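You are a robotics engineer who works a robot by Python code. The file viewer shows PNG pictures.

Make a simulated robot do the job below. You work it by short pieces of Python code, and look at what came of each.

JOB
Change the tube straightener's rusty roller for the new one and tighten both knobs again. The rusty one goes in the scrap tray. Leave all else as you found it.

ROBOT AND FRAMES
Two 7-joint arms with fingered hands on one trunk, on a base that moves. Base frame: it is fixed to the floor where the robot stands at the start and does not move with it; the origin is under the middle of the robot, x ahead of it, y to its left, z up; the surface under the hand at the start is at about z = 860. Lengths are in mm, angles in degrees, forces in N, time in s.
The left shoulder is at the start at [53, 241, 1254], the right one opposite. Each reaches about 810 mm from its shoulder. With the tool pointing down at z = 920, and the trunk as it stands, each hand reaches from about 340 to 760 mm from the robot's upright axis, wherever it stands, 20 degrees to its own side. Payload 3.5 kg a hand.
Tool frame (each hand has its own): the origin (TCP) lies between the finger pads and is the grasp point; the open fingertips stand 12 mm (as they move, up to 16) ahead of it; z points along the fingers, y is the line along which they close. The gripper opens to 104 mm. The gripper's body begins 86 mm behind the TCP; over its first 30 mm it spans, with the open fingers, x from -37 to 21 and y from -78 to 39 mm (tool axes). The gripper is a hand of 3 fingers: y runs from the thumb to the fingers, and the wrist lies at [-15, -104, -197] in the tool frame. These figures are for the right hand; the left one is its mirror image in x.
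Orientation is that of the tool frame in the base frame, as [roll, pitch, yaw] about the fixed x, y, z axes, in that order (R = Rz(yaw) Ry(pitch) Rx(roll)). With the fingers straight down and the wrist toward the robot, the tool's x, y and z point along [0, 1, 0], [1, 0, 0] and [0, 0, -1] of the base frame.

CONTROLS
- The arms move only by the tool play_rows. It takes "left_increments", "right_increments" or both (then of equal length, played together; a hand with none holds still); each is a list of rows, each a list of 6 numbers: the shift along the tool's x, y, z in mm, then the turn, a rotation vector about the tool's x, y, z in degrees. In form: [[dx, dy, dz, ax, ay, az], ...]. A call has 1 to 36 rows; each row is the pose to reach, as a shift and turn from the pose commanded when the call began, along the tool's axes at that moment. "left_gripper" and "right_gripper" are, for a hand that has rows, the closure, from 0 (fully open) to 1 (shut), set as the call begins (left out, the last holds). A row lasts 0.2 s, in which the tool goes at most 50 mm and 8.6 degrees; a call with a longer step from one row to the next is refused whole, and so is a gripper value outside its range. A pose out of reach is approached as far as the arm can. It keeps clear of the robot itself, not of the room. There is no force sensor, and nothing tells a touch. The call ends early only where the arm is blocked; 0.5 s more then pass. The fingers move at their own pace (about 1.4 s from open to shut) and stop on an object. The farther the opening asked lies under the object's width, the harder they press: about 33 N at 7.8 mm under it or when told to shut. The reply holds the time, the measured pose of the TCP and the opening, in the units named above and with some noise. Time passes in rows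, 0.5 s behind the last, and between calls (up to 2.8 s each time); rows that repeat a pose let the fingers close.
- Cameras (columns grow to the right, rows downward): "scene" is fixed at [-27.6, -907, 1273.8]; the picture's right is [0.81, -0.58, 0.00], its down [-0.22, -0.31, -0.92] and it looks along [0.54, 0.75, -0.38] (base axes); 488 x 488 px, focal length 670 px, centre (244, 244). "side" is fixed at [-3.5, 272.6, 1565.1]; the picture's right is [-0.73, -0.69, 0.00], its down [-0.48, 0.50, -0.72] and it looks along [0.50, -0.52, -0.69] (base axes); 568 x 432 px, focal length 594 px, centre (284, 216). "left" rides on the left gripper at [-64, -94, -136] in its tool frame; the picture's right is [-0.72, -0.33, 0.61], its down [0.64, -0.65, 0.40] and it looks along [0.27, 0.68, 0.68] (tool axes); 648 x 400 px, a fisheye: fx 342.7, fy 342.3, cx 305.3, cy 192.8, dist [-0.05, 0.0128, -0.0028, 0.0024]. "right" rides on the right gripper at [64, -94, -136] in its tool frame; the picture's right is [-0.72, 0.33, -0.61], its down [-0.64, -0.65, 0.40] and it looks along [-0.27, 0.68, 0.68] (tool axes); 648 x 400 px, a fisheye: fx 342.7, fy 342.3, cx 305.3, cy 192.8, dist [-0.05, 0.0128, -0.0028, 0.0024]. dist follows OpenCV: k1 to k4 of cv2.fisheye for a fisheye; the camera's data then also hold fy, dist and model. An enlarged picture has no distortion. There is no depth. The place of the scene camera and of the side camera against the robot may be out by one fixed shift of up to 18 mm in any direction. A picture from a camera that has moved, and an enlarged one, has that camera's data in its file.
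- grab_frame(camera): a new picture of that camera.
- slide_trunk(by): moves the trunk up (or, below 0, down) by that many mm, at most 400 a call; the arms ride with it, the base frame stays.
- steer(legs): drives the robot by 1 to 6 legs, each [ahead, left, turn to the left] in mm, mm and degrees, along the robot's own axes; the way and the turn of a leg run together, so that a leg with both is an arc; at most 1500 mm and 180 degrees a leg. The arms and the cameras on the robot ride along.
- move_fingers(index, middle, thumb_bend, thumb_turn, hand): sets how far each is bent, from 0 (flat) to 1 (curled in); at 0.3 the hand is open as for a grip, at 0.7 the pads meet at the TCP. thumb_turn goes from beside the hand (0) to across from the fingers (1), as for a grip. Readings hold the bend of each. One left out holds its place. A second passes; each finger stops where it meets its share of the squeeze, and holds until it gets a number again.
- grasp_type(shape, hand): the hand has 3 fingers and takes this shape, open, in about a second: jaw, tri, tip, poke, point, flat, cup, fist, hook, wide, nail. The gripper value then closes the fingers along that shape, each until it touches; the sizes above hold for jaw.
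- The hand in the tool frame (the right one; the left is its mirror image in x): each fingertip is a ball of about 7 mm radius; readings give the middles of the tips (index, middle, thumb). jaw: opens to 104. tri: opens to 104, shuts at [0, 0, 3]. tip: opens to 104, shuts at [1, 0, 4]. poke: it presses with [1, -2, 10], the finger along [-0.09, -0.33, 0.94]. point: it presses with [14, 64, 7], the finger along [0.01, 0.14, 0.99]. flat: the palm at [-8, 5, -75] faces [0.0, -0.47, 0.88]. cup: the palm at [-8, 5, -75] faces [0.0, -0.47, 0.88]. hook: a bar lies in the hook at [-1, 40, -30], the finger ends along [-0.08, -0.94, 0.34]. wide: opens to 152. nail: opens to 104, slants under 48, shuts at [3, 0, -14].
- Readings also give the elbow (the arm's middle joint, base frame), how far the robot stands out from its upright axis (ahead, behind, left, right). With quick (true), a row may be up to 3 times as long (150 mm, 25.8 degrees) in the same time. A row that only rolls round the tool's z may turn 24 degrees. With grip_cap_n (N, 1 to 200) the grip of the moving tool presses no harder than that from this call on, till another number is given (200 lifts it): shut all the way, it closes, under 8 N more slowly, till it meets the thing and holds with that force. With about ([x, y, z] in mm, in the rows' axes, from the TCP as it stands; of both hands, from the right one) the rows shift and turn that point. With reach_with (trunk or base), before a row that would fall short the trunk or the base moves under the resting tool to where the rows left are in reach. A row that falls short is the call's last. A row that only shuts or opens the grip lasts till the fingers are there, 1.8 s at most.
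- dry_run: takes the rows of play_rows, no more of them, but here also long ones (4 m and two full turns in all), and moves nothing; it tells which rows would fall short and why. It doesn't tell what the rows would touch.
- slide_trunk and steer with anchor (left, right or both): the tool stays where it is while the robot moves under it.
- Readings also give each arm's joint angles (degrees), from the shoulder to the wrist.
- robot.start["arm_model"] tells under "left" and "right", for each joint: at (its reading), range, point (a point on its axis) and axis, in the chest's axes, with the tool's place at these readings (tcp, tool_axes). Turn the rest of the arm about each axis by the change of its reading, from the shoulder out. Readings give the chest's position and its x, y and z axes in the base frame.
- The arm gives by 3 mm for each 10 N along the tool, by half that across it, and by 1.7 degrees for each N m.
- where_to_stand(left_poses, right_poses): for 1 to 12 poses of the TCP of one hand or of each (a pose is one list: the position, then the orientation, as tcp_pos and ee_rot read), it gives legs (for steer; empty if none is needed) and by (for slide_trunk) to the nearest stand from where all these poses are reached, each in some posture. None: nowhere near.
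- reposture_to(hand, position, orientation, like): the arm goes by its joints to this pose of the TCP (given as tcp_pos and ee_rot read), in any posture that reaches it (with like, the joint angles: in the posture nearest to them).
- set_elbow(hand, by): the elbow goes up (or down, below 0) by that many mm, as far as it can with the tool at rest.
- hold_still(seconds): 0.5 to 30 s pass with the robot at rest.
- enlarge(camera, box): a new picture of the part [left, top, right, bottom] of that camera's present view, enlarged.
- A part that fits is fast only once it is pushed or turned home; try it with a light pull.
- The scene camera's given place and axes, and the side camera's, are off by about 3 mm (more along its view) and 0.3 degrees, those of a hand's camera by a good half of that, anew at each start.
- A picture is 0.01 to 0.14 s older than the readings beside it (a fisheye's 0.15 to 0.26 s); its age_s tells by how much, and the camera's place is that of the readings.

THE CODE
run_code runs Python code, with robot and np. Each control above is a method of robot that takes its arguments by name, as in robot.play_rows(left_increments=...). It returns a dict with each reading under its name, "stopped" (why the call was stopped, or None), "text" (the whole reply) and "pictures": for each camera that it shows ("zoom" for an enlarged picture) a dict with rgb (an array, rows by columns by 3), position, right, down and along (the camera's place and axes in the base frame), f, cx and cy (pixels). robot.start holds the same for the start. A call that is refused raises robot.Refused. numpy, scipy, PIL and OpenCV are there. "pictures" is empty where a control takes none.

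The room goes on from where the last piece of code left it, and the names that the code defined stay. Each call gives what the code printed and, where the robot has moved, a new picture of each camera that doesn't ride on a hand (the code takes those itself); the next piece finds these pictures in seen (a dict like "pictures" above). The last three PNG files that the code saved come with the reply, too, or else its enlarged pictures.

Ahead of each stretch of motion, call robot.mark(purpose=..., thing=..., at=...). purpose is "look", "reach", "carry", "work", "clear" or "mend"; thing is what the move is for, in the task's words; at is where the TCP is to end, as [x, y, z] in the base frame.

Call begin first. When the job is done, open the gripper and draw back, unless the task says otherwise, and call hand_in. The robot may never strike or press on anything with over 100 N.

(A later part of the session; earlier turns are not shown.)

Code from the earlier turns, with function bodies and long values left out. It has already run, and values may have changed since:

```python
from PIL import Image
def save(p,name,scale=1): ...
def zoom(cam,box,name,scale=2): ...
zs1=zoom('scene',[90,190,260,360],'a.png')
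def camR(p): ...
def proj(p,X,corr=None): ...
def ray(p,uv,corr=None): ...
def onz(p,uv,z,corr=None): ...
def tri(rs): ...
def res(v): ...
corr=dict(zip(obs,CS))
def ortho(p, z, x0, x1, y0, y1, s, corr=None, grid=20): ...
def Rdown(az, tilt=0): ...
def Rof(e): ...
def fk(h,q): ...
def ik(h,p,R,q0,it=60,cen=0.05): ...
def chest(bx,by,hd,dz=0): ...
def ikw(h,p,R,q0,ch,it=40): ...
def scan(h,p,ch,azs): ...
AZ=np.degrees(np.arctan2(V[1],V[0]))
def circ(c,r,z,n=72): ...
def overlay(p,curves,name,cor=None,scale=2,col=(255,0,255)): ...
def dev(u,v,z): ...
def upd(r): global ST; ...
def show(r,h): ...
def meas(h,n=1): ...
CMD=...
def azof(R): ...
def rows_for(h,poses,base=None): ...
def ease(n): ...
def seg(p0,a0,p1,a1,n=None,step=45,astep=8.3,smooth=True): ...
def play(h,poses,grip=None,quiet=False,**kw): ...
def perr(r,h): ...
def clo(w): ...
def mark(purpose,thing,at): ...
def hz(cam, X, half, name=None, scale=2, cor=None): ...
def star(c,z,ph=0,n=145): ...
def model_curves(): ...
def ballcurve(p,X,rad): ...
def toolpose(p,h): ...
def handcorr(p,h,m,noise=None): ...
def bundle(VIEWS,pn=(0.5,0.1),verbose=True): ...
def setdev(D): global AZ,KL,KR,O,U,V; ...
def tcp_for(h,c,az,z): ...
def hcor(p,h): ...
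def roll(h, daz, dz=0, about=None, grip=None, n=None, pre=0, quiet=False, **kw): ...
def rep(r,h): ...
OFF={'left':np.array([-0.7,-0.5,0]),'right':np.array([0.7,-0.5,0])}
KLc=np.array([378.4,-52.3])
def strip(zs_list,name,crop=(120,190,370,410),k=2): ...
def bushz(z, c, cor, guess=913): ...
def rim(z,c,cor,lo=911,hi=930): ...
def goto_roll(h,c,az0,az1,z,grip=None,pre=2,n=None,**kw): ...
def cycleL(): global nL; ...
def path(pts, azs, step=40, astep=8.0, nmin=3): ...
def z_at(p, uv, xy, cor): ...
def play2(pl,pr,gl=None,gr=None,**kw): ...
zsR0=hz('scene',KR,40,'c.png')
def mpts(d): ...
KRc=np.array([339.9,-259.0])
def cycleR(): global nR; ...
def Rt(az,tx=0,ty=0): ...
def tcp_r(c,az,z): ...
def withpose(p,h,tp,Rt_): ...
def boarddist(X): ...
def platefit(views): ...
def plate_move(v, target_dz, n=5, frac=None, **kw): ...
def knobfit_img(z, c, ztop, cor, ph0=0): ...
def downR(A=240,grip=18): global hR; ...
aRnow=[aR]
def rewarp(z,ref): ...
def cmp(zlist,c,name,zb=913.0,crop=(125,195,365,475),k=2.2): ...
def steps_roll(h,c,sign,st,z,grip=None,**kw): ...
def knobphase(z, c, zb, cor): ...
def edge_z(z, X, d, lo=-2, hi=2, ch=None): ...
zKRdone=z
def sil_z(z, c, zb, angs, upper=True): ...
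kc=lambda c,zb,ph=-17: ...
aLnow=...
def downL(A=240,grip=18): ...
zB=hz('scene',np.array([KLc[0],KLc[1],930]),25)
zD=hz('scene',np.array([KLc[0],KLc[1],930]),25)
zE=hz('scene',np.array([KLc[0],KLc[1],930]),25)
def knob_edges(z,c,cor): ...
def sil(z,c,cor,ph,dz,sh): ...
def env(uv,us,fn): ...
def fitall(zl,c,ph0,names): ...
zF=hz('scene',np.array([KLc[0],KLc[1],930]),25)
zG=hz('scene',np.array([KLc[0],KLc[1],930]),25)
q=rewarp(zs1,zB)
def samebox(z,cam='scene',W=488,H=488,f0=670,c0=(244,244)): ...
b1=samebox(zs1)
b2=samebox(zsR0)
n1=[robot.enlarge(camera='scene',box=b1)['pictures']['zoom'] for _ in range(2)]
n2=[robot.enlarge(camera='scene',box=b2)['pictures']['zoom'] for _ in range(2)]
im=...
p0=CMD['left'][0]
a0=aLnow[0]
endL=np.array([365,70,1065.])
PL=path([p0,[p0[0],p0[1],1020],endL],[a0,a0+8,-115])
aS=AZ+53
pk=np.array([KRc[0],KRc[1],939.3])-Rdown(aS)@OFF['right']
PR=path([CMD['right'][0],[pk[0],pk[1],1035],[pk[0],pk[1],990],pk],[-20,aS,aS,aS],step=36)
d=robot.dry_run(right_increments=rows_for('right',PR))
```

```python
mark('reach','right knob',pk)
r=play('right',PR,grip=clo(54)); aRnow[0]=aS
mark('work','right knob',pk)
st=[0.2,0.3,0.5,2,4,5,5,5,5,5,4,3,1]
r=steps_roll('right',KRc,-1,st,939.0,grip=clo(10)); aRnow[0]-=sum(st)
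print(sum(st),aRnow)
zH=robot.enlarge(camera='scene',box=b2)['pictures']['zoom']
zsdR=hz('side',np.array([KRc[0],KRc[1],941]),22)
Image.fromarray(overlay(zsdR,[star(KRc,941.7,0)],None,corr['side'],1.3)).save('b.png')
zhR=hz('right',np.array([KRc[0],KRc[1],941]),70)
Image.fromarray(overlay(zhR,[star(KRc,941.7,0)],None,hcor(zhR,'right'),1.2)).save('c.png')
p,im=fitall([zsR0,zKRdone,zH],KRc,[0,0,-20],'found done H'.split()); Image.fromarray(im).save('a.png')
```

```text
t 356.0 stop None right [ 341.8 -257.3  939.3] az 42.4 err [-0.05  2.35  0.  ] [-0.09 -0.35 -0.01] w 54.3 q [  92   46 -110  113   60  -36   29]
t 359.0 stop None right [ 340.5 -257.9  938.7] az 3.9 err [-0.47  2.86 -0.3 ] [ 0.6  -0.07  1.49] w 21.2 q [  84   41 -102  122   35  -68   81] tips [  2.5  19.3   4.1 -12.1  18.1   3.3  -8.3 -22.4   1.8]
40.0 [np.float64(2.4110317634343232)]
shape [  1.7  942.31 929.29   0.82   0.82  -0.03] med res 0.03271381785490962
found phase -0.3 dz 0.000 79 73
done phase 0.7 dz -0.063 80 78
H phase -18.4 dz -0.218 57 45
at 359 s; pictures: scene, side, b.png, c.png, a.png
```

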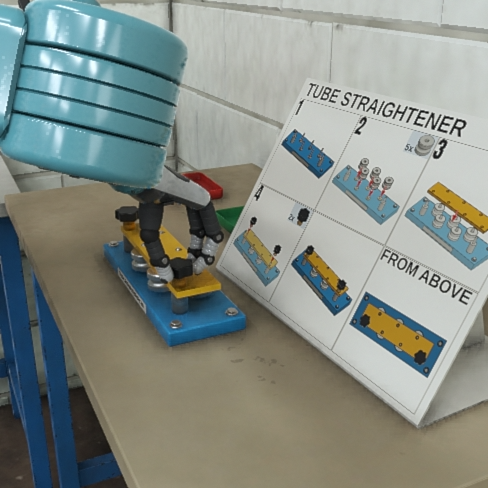

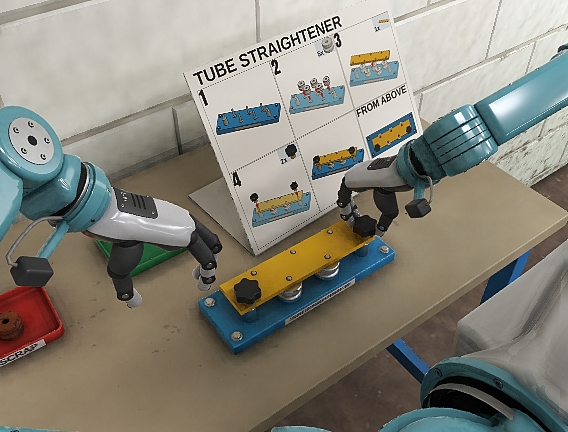

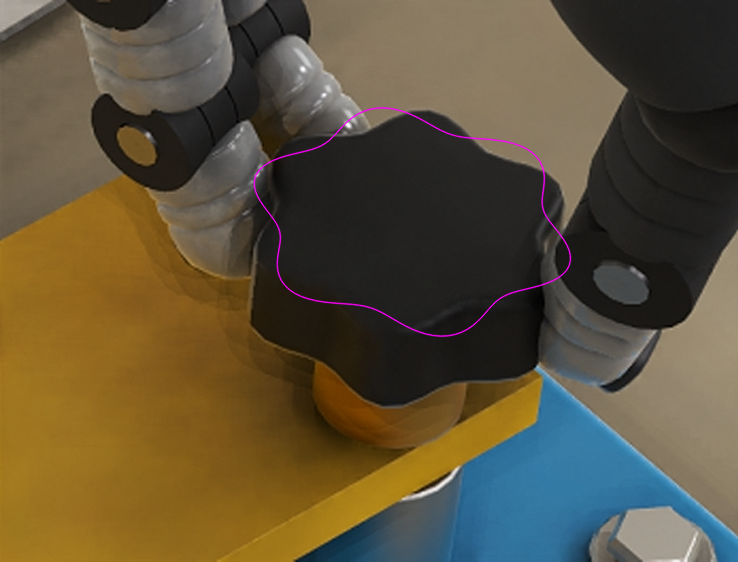

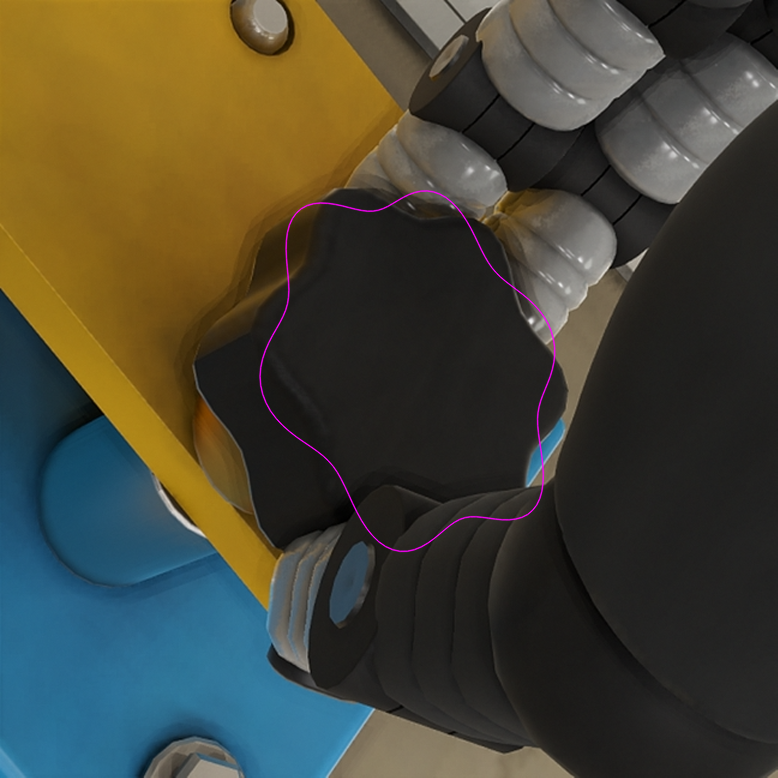

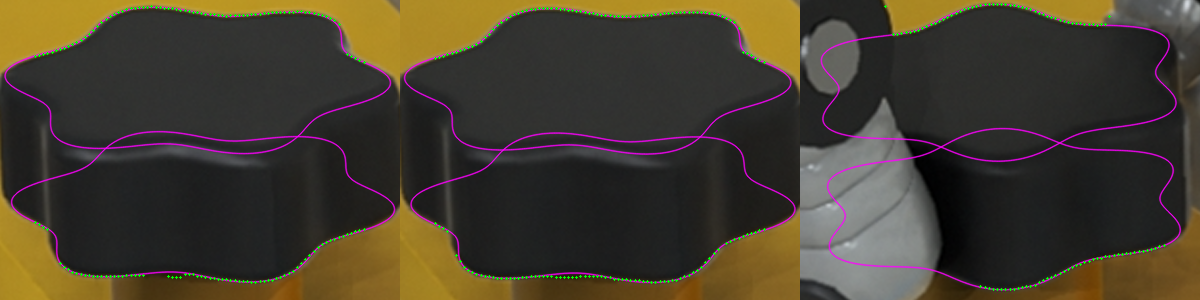

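```python
endR=np.array([310,-370,1070.])
mark('clear','right knob',endR)
p0=CMD['right'][0]; a0=aRnow[0]
pre=[(p0+np.array([0,0,dz]),Rdown(a0+da)) for dz,da in [(0.1,1),(0.3,3),(0.8,5),(2.5,6)]]
PR=pre+path([pre[-1][0],[p0[0],p0[1],1015],endR],[a0+6,a0+6,-5])
r=play('right',PR,grip=clo(62))
n1=robot.enlarge(camera='scene',box=b1)['pictures']['zoom']
p,im=fitall([rewarp(z,zB) for z in [zs1,n1]],KLc,[0,-49],'L_untouched now'.split())
p,im=fitall([rewarp(z,zsR0) for z in [zs1,n1]],KRc,[0,-18],'R_untouched now'.split())
Image.fromarray(np.hstack([zs1['rgb'],n1['rgb']]).astype(np.uint8)).resize((1600,800),Image.BICUBIC).save('a.png')
s0=robot.start['pictures']
now={c:robot.grab_frame(camera=c)['pictures'][c] for c in ['scene','side']}
Image.fromarray(np.hstack([s0['scene']['rgb'],now['scene']['rgb']]).astype(np.uint8)).resize((1464,732),Image.BICUBIC).save('b.png')
Image.fromarray(np.hstack([s0['side']['rgb'],now['side']['rgb']]).astype(np.uint8)).resize((1704,648),Image.BICUBIC).save('c.png')
```

```text
t 361.7 stop None right [ 309.5 -368.8 1070.7] az -5.2 err [-0.5  1.2  0.7] [ 0.07 -0.31 -0.2 ] w 60.5 q [102  64 -95 134  59 -74  70]
shape [  1.72 942.54 929.62   0.95   0.61   0.19] med res 0.05290687430659749
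L_untouched phase -0.3 dz 0.000 102 79
now phase -49.0 dz -0.059 104 77
shape [  1.68 942.2  929.3    0.87   0.94  -0.02] med res 0.03426636632665636
R_untouched phase -0.1 dz 0.000 77 67
now phase -18.5 dz -0.033 80 73
at 362 s; pictures: scene, side, a.png, b.png, c.png
```

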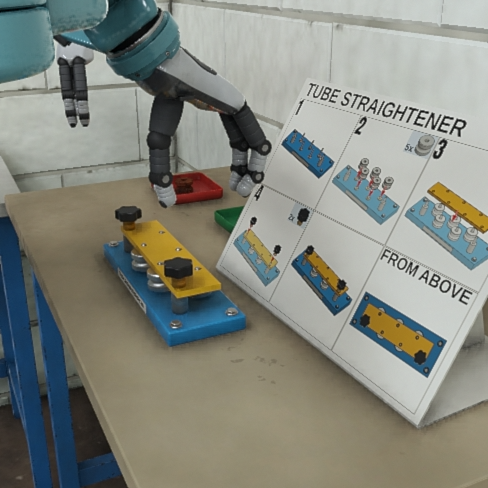

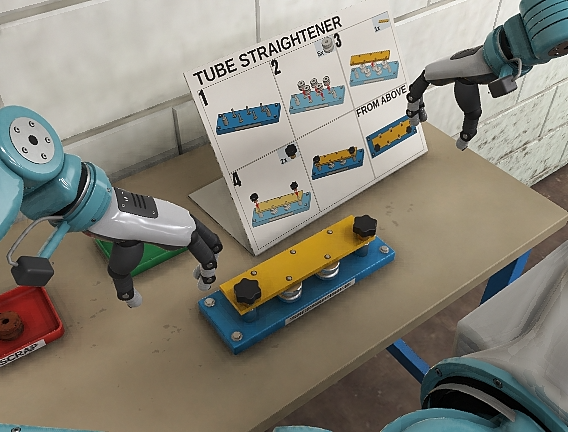

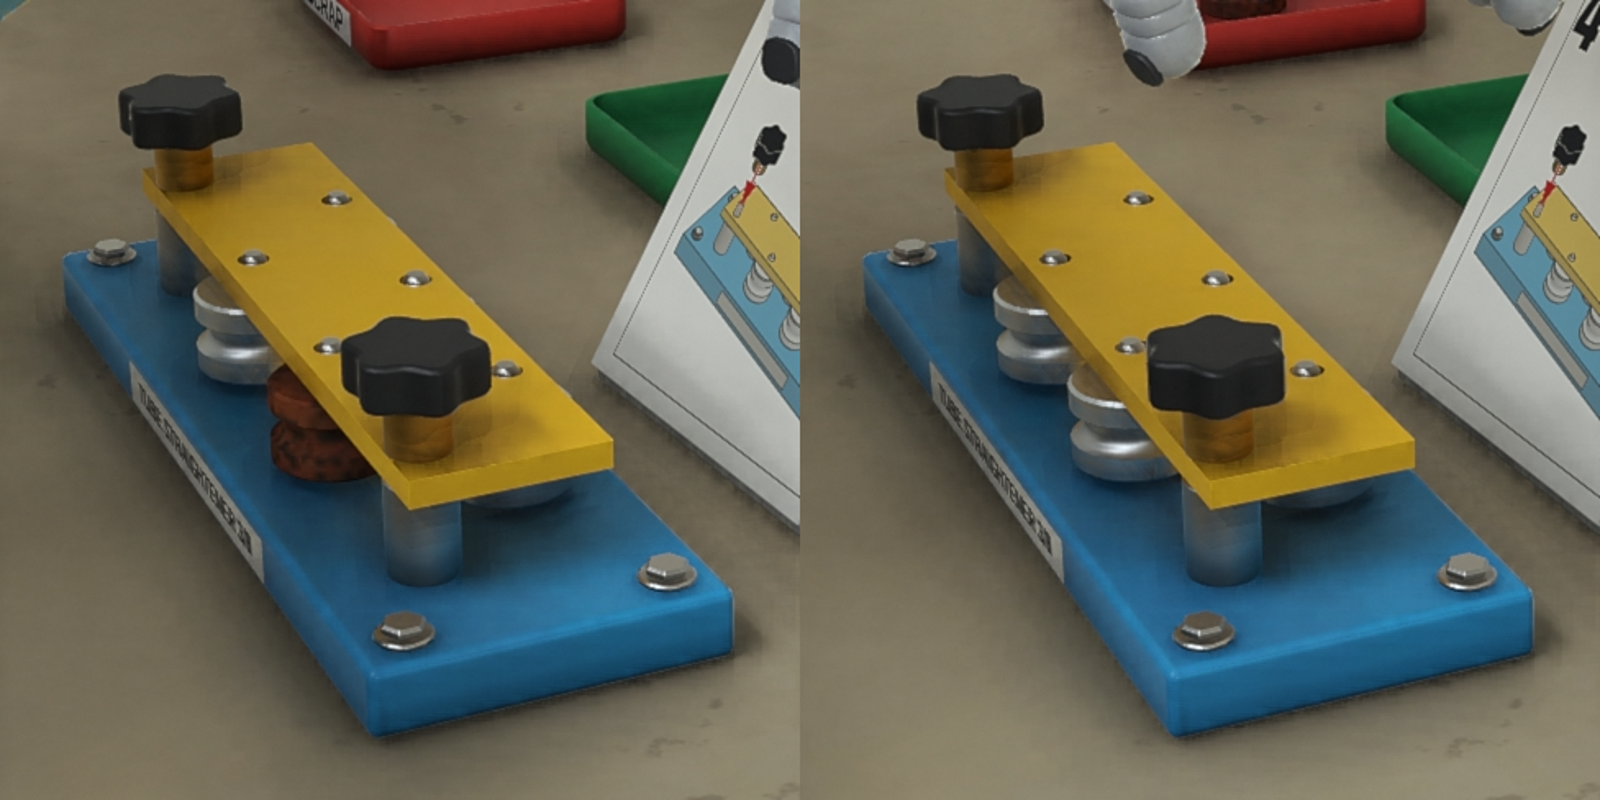

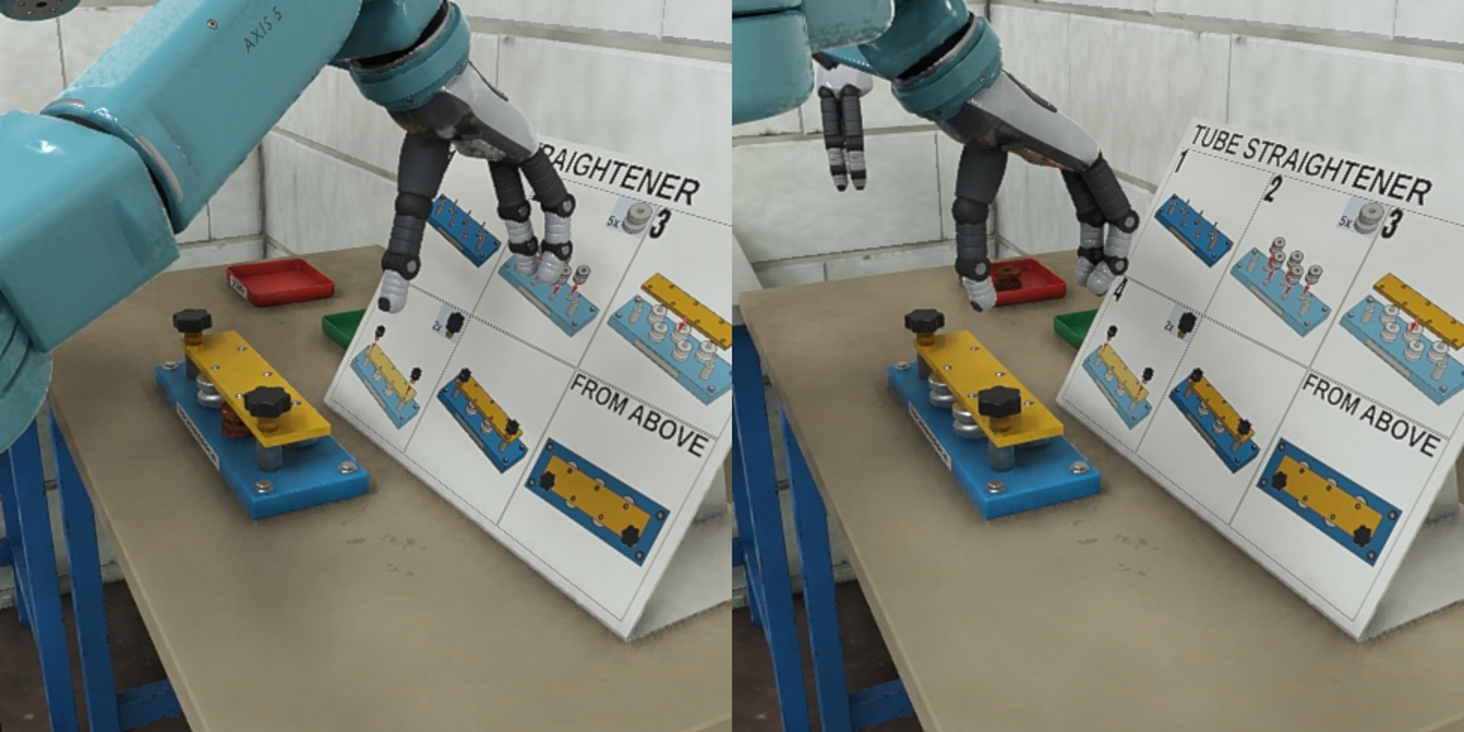

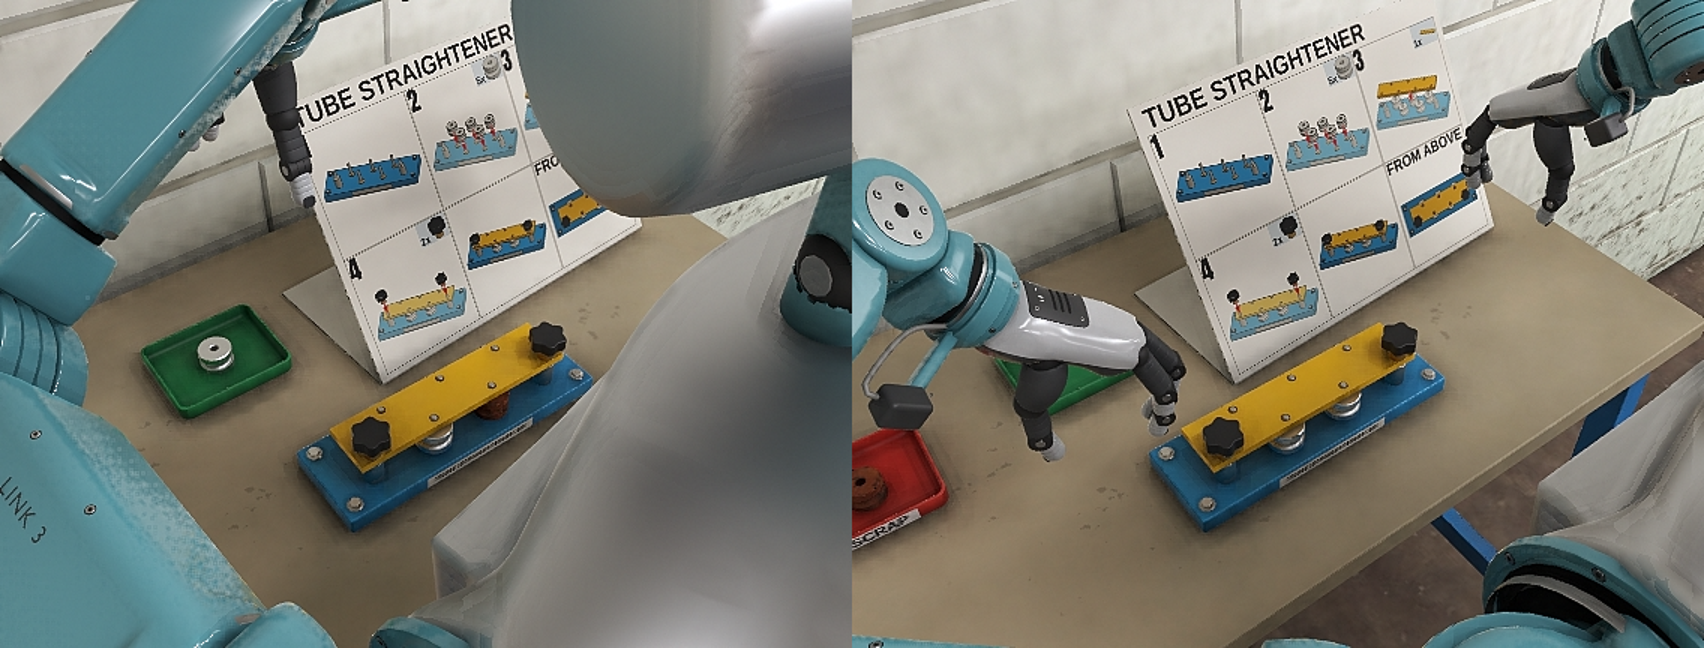

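Request:
hand_in()

```text
Handed in.
```

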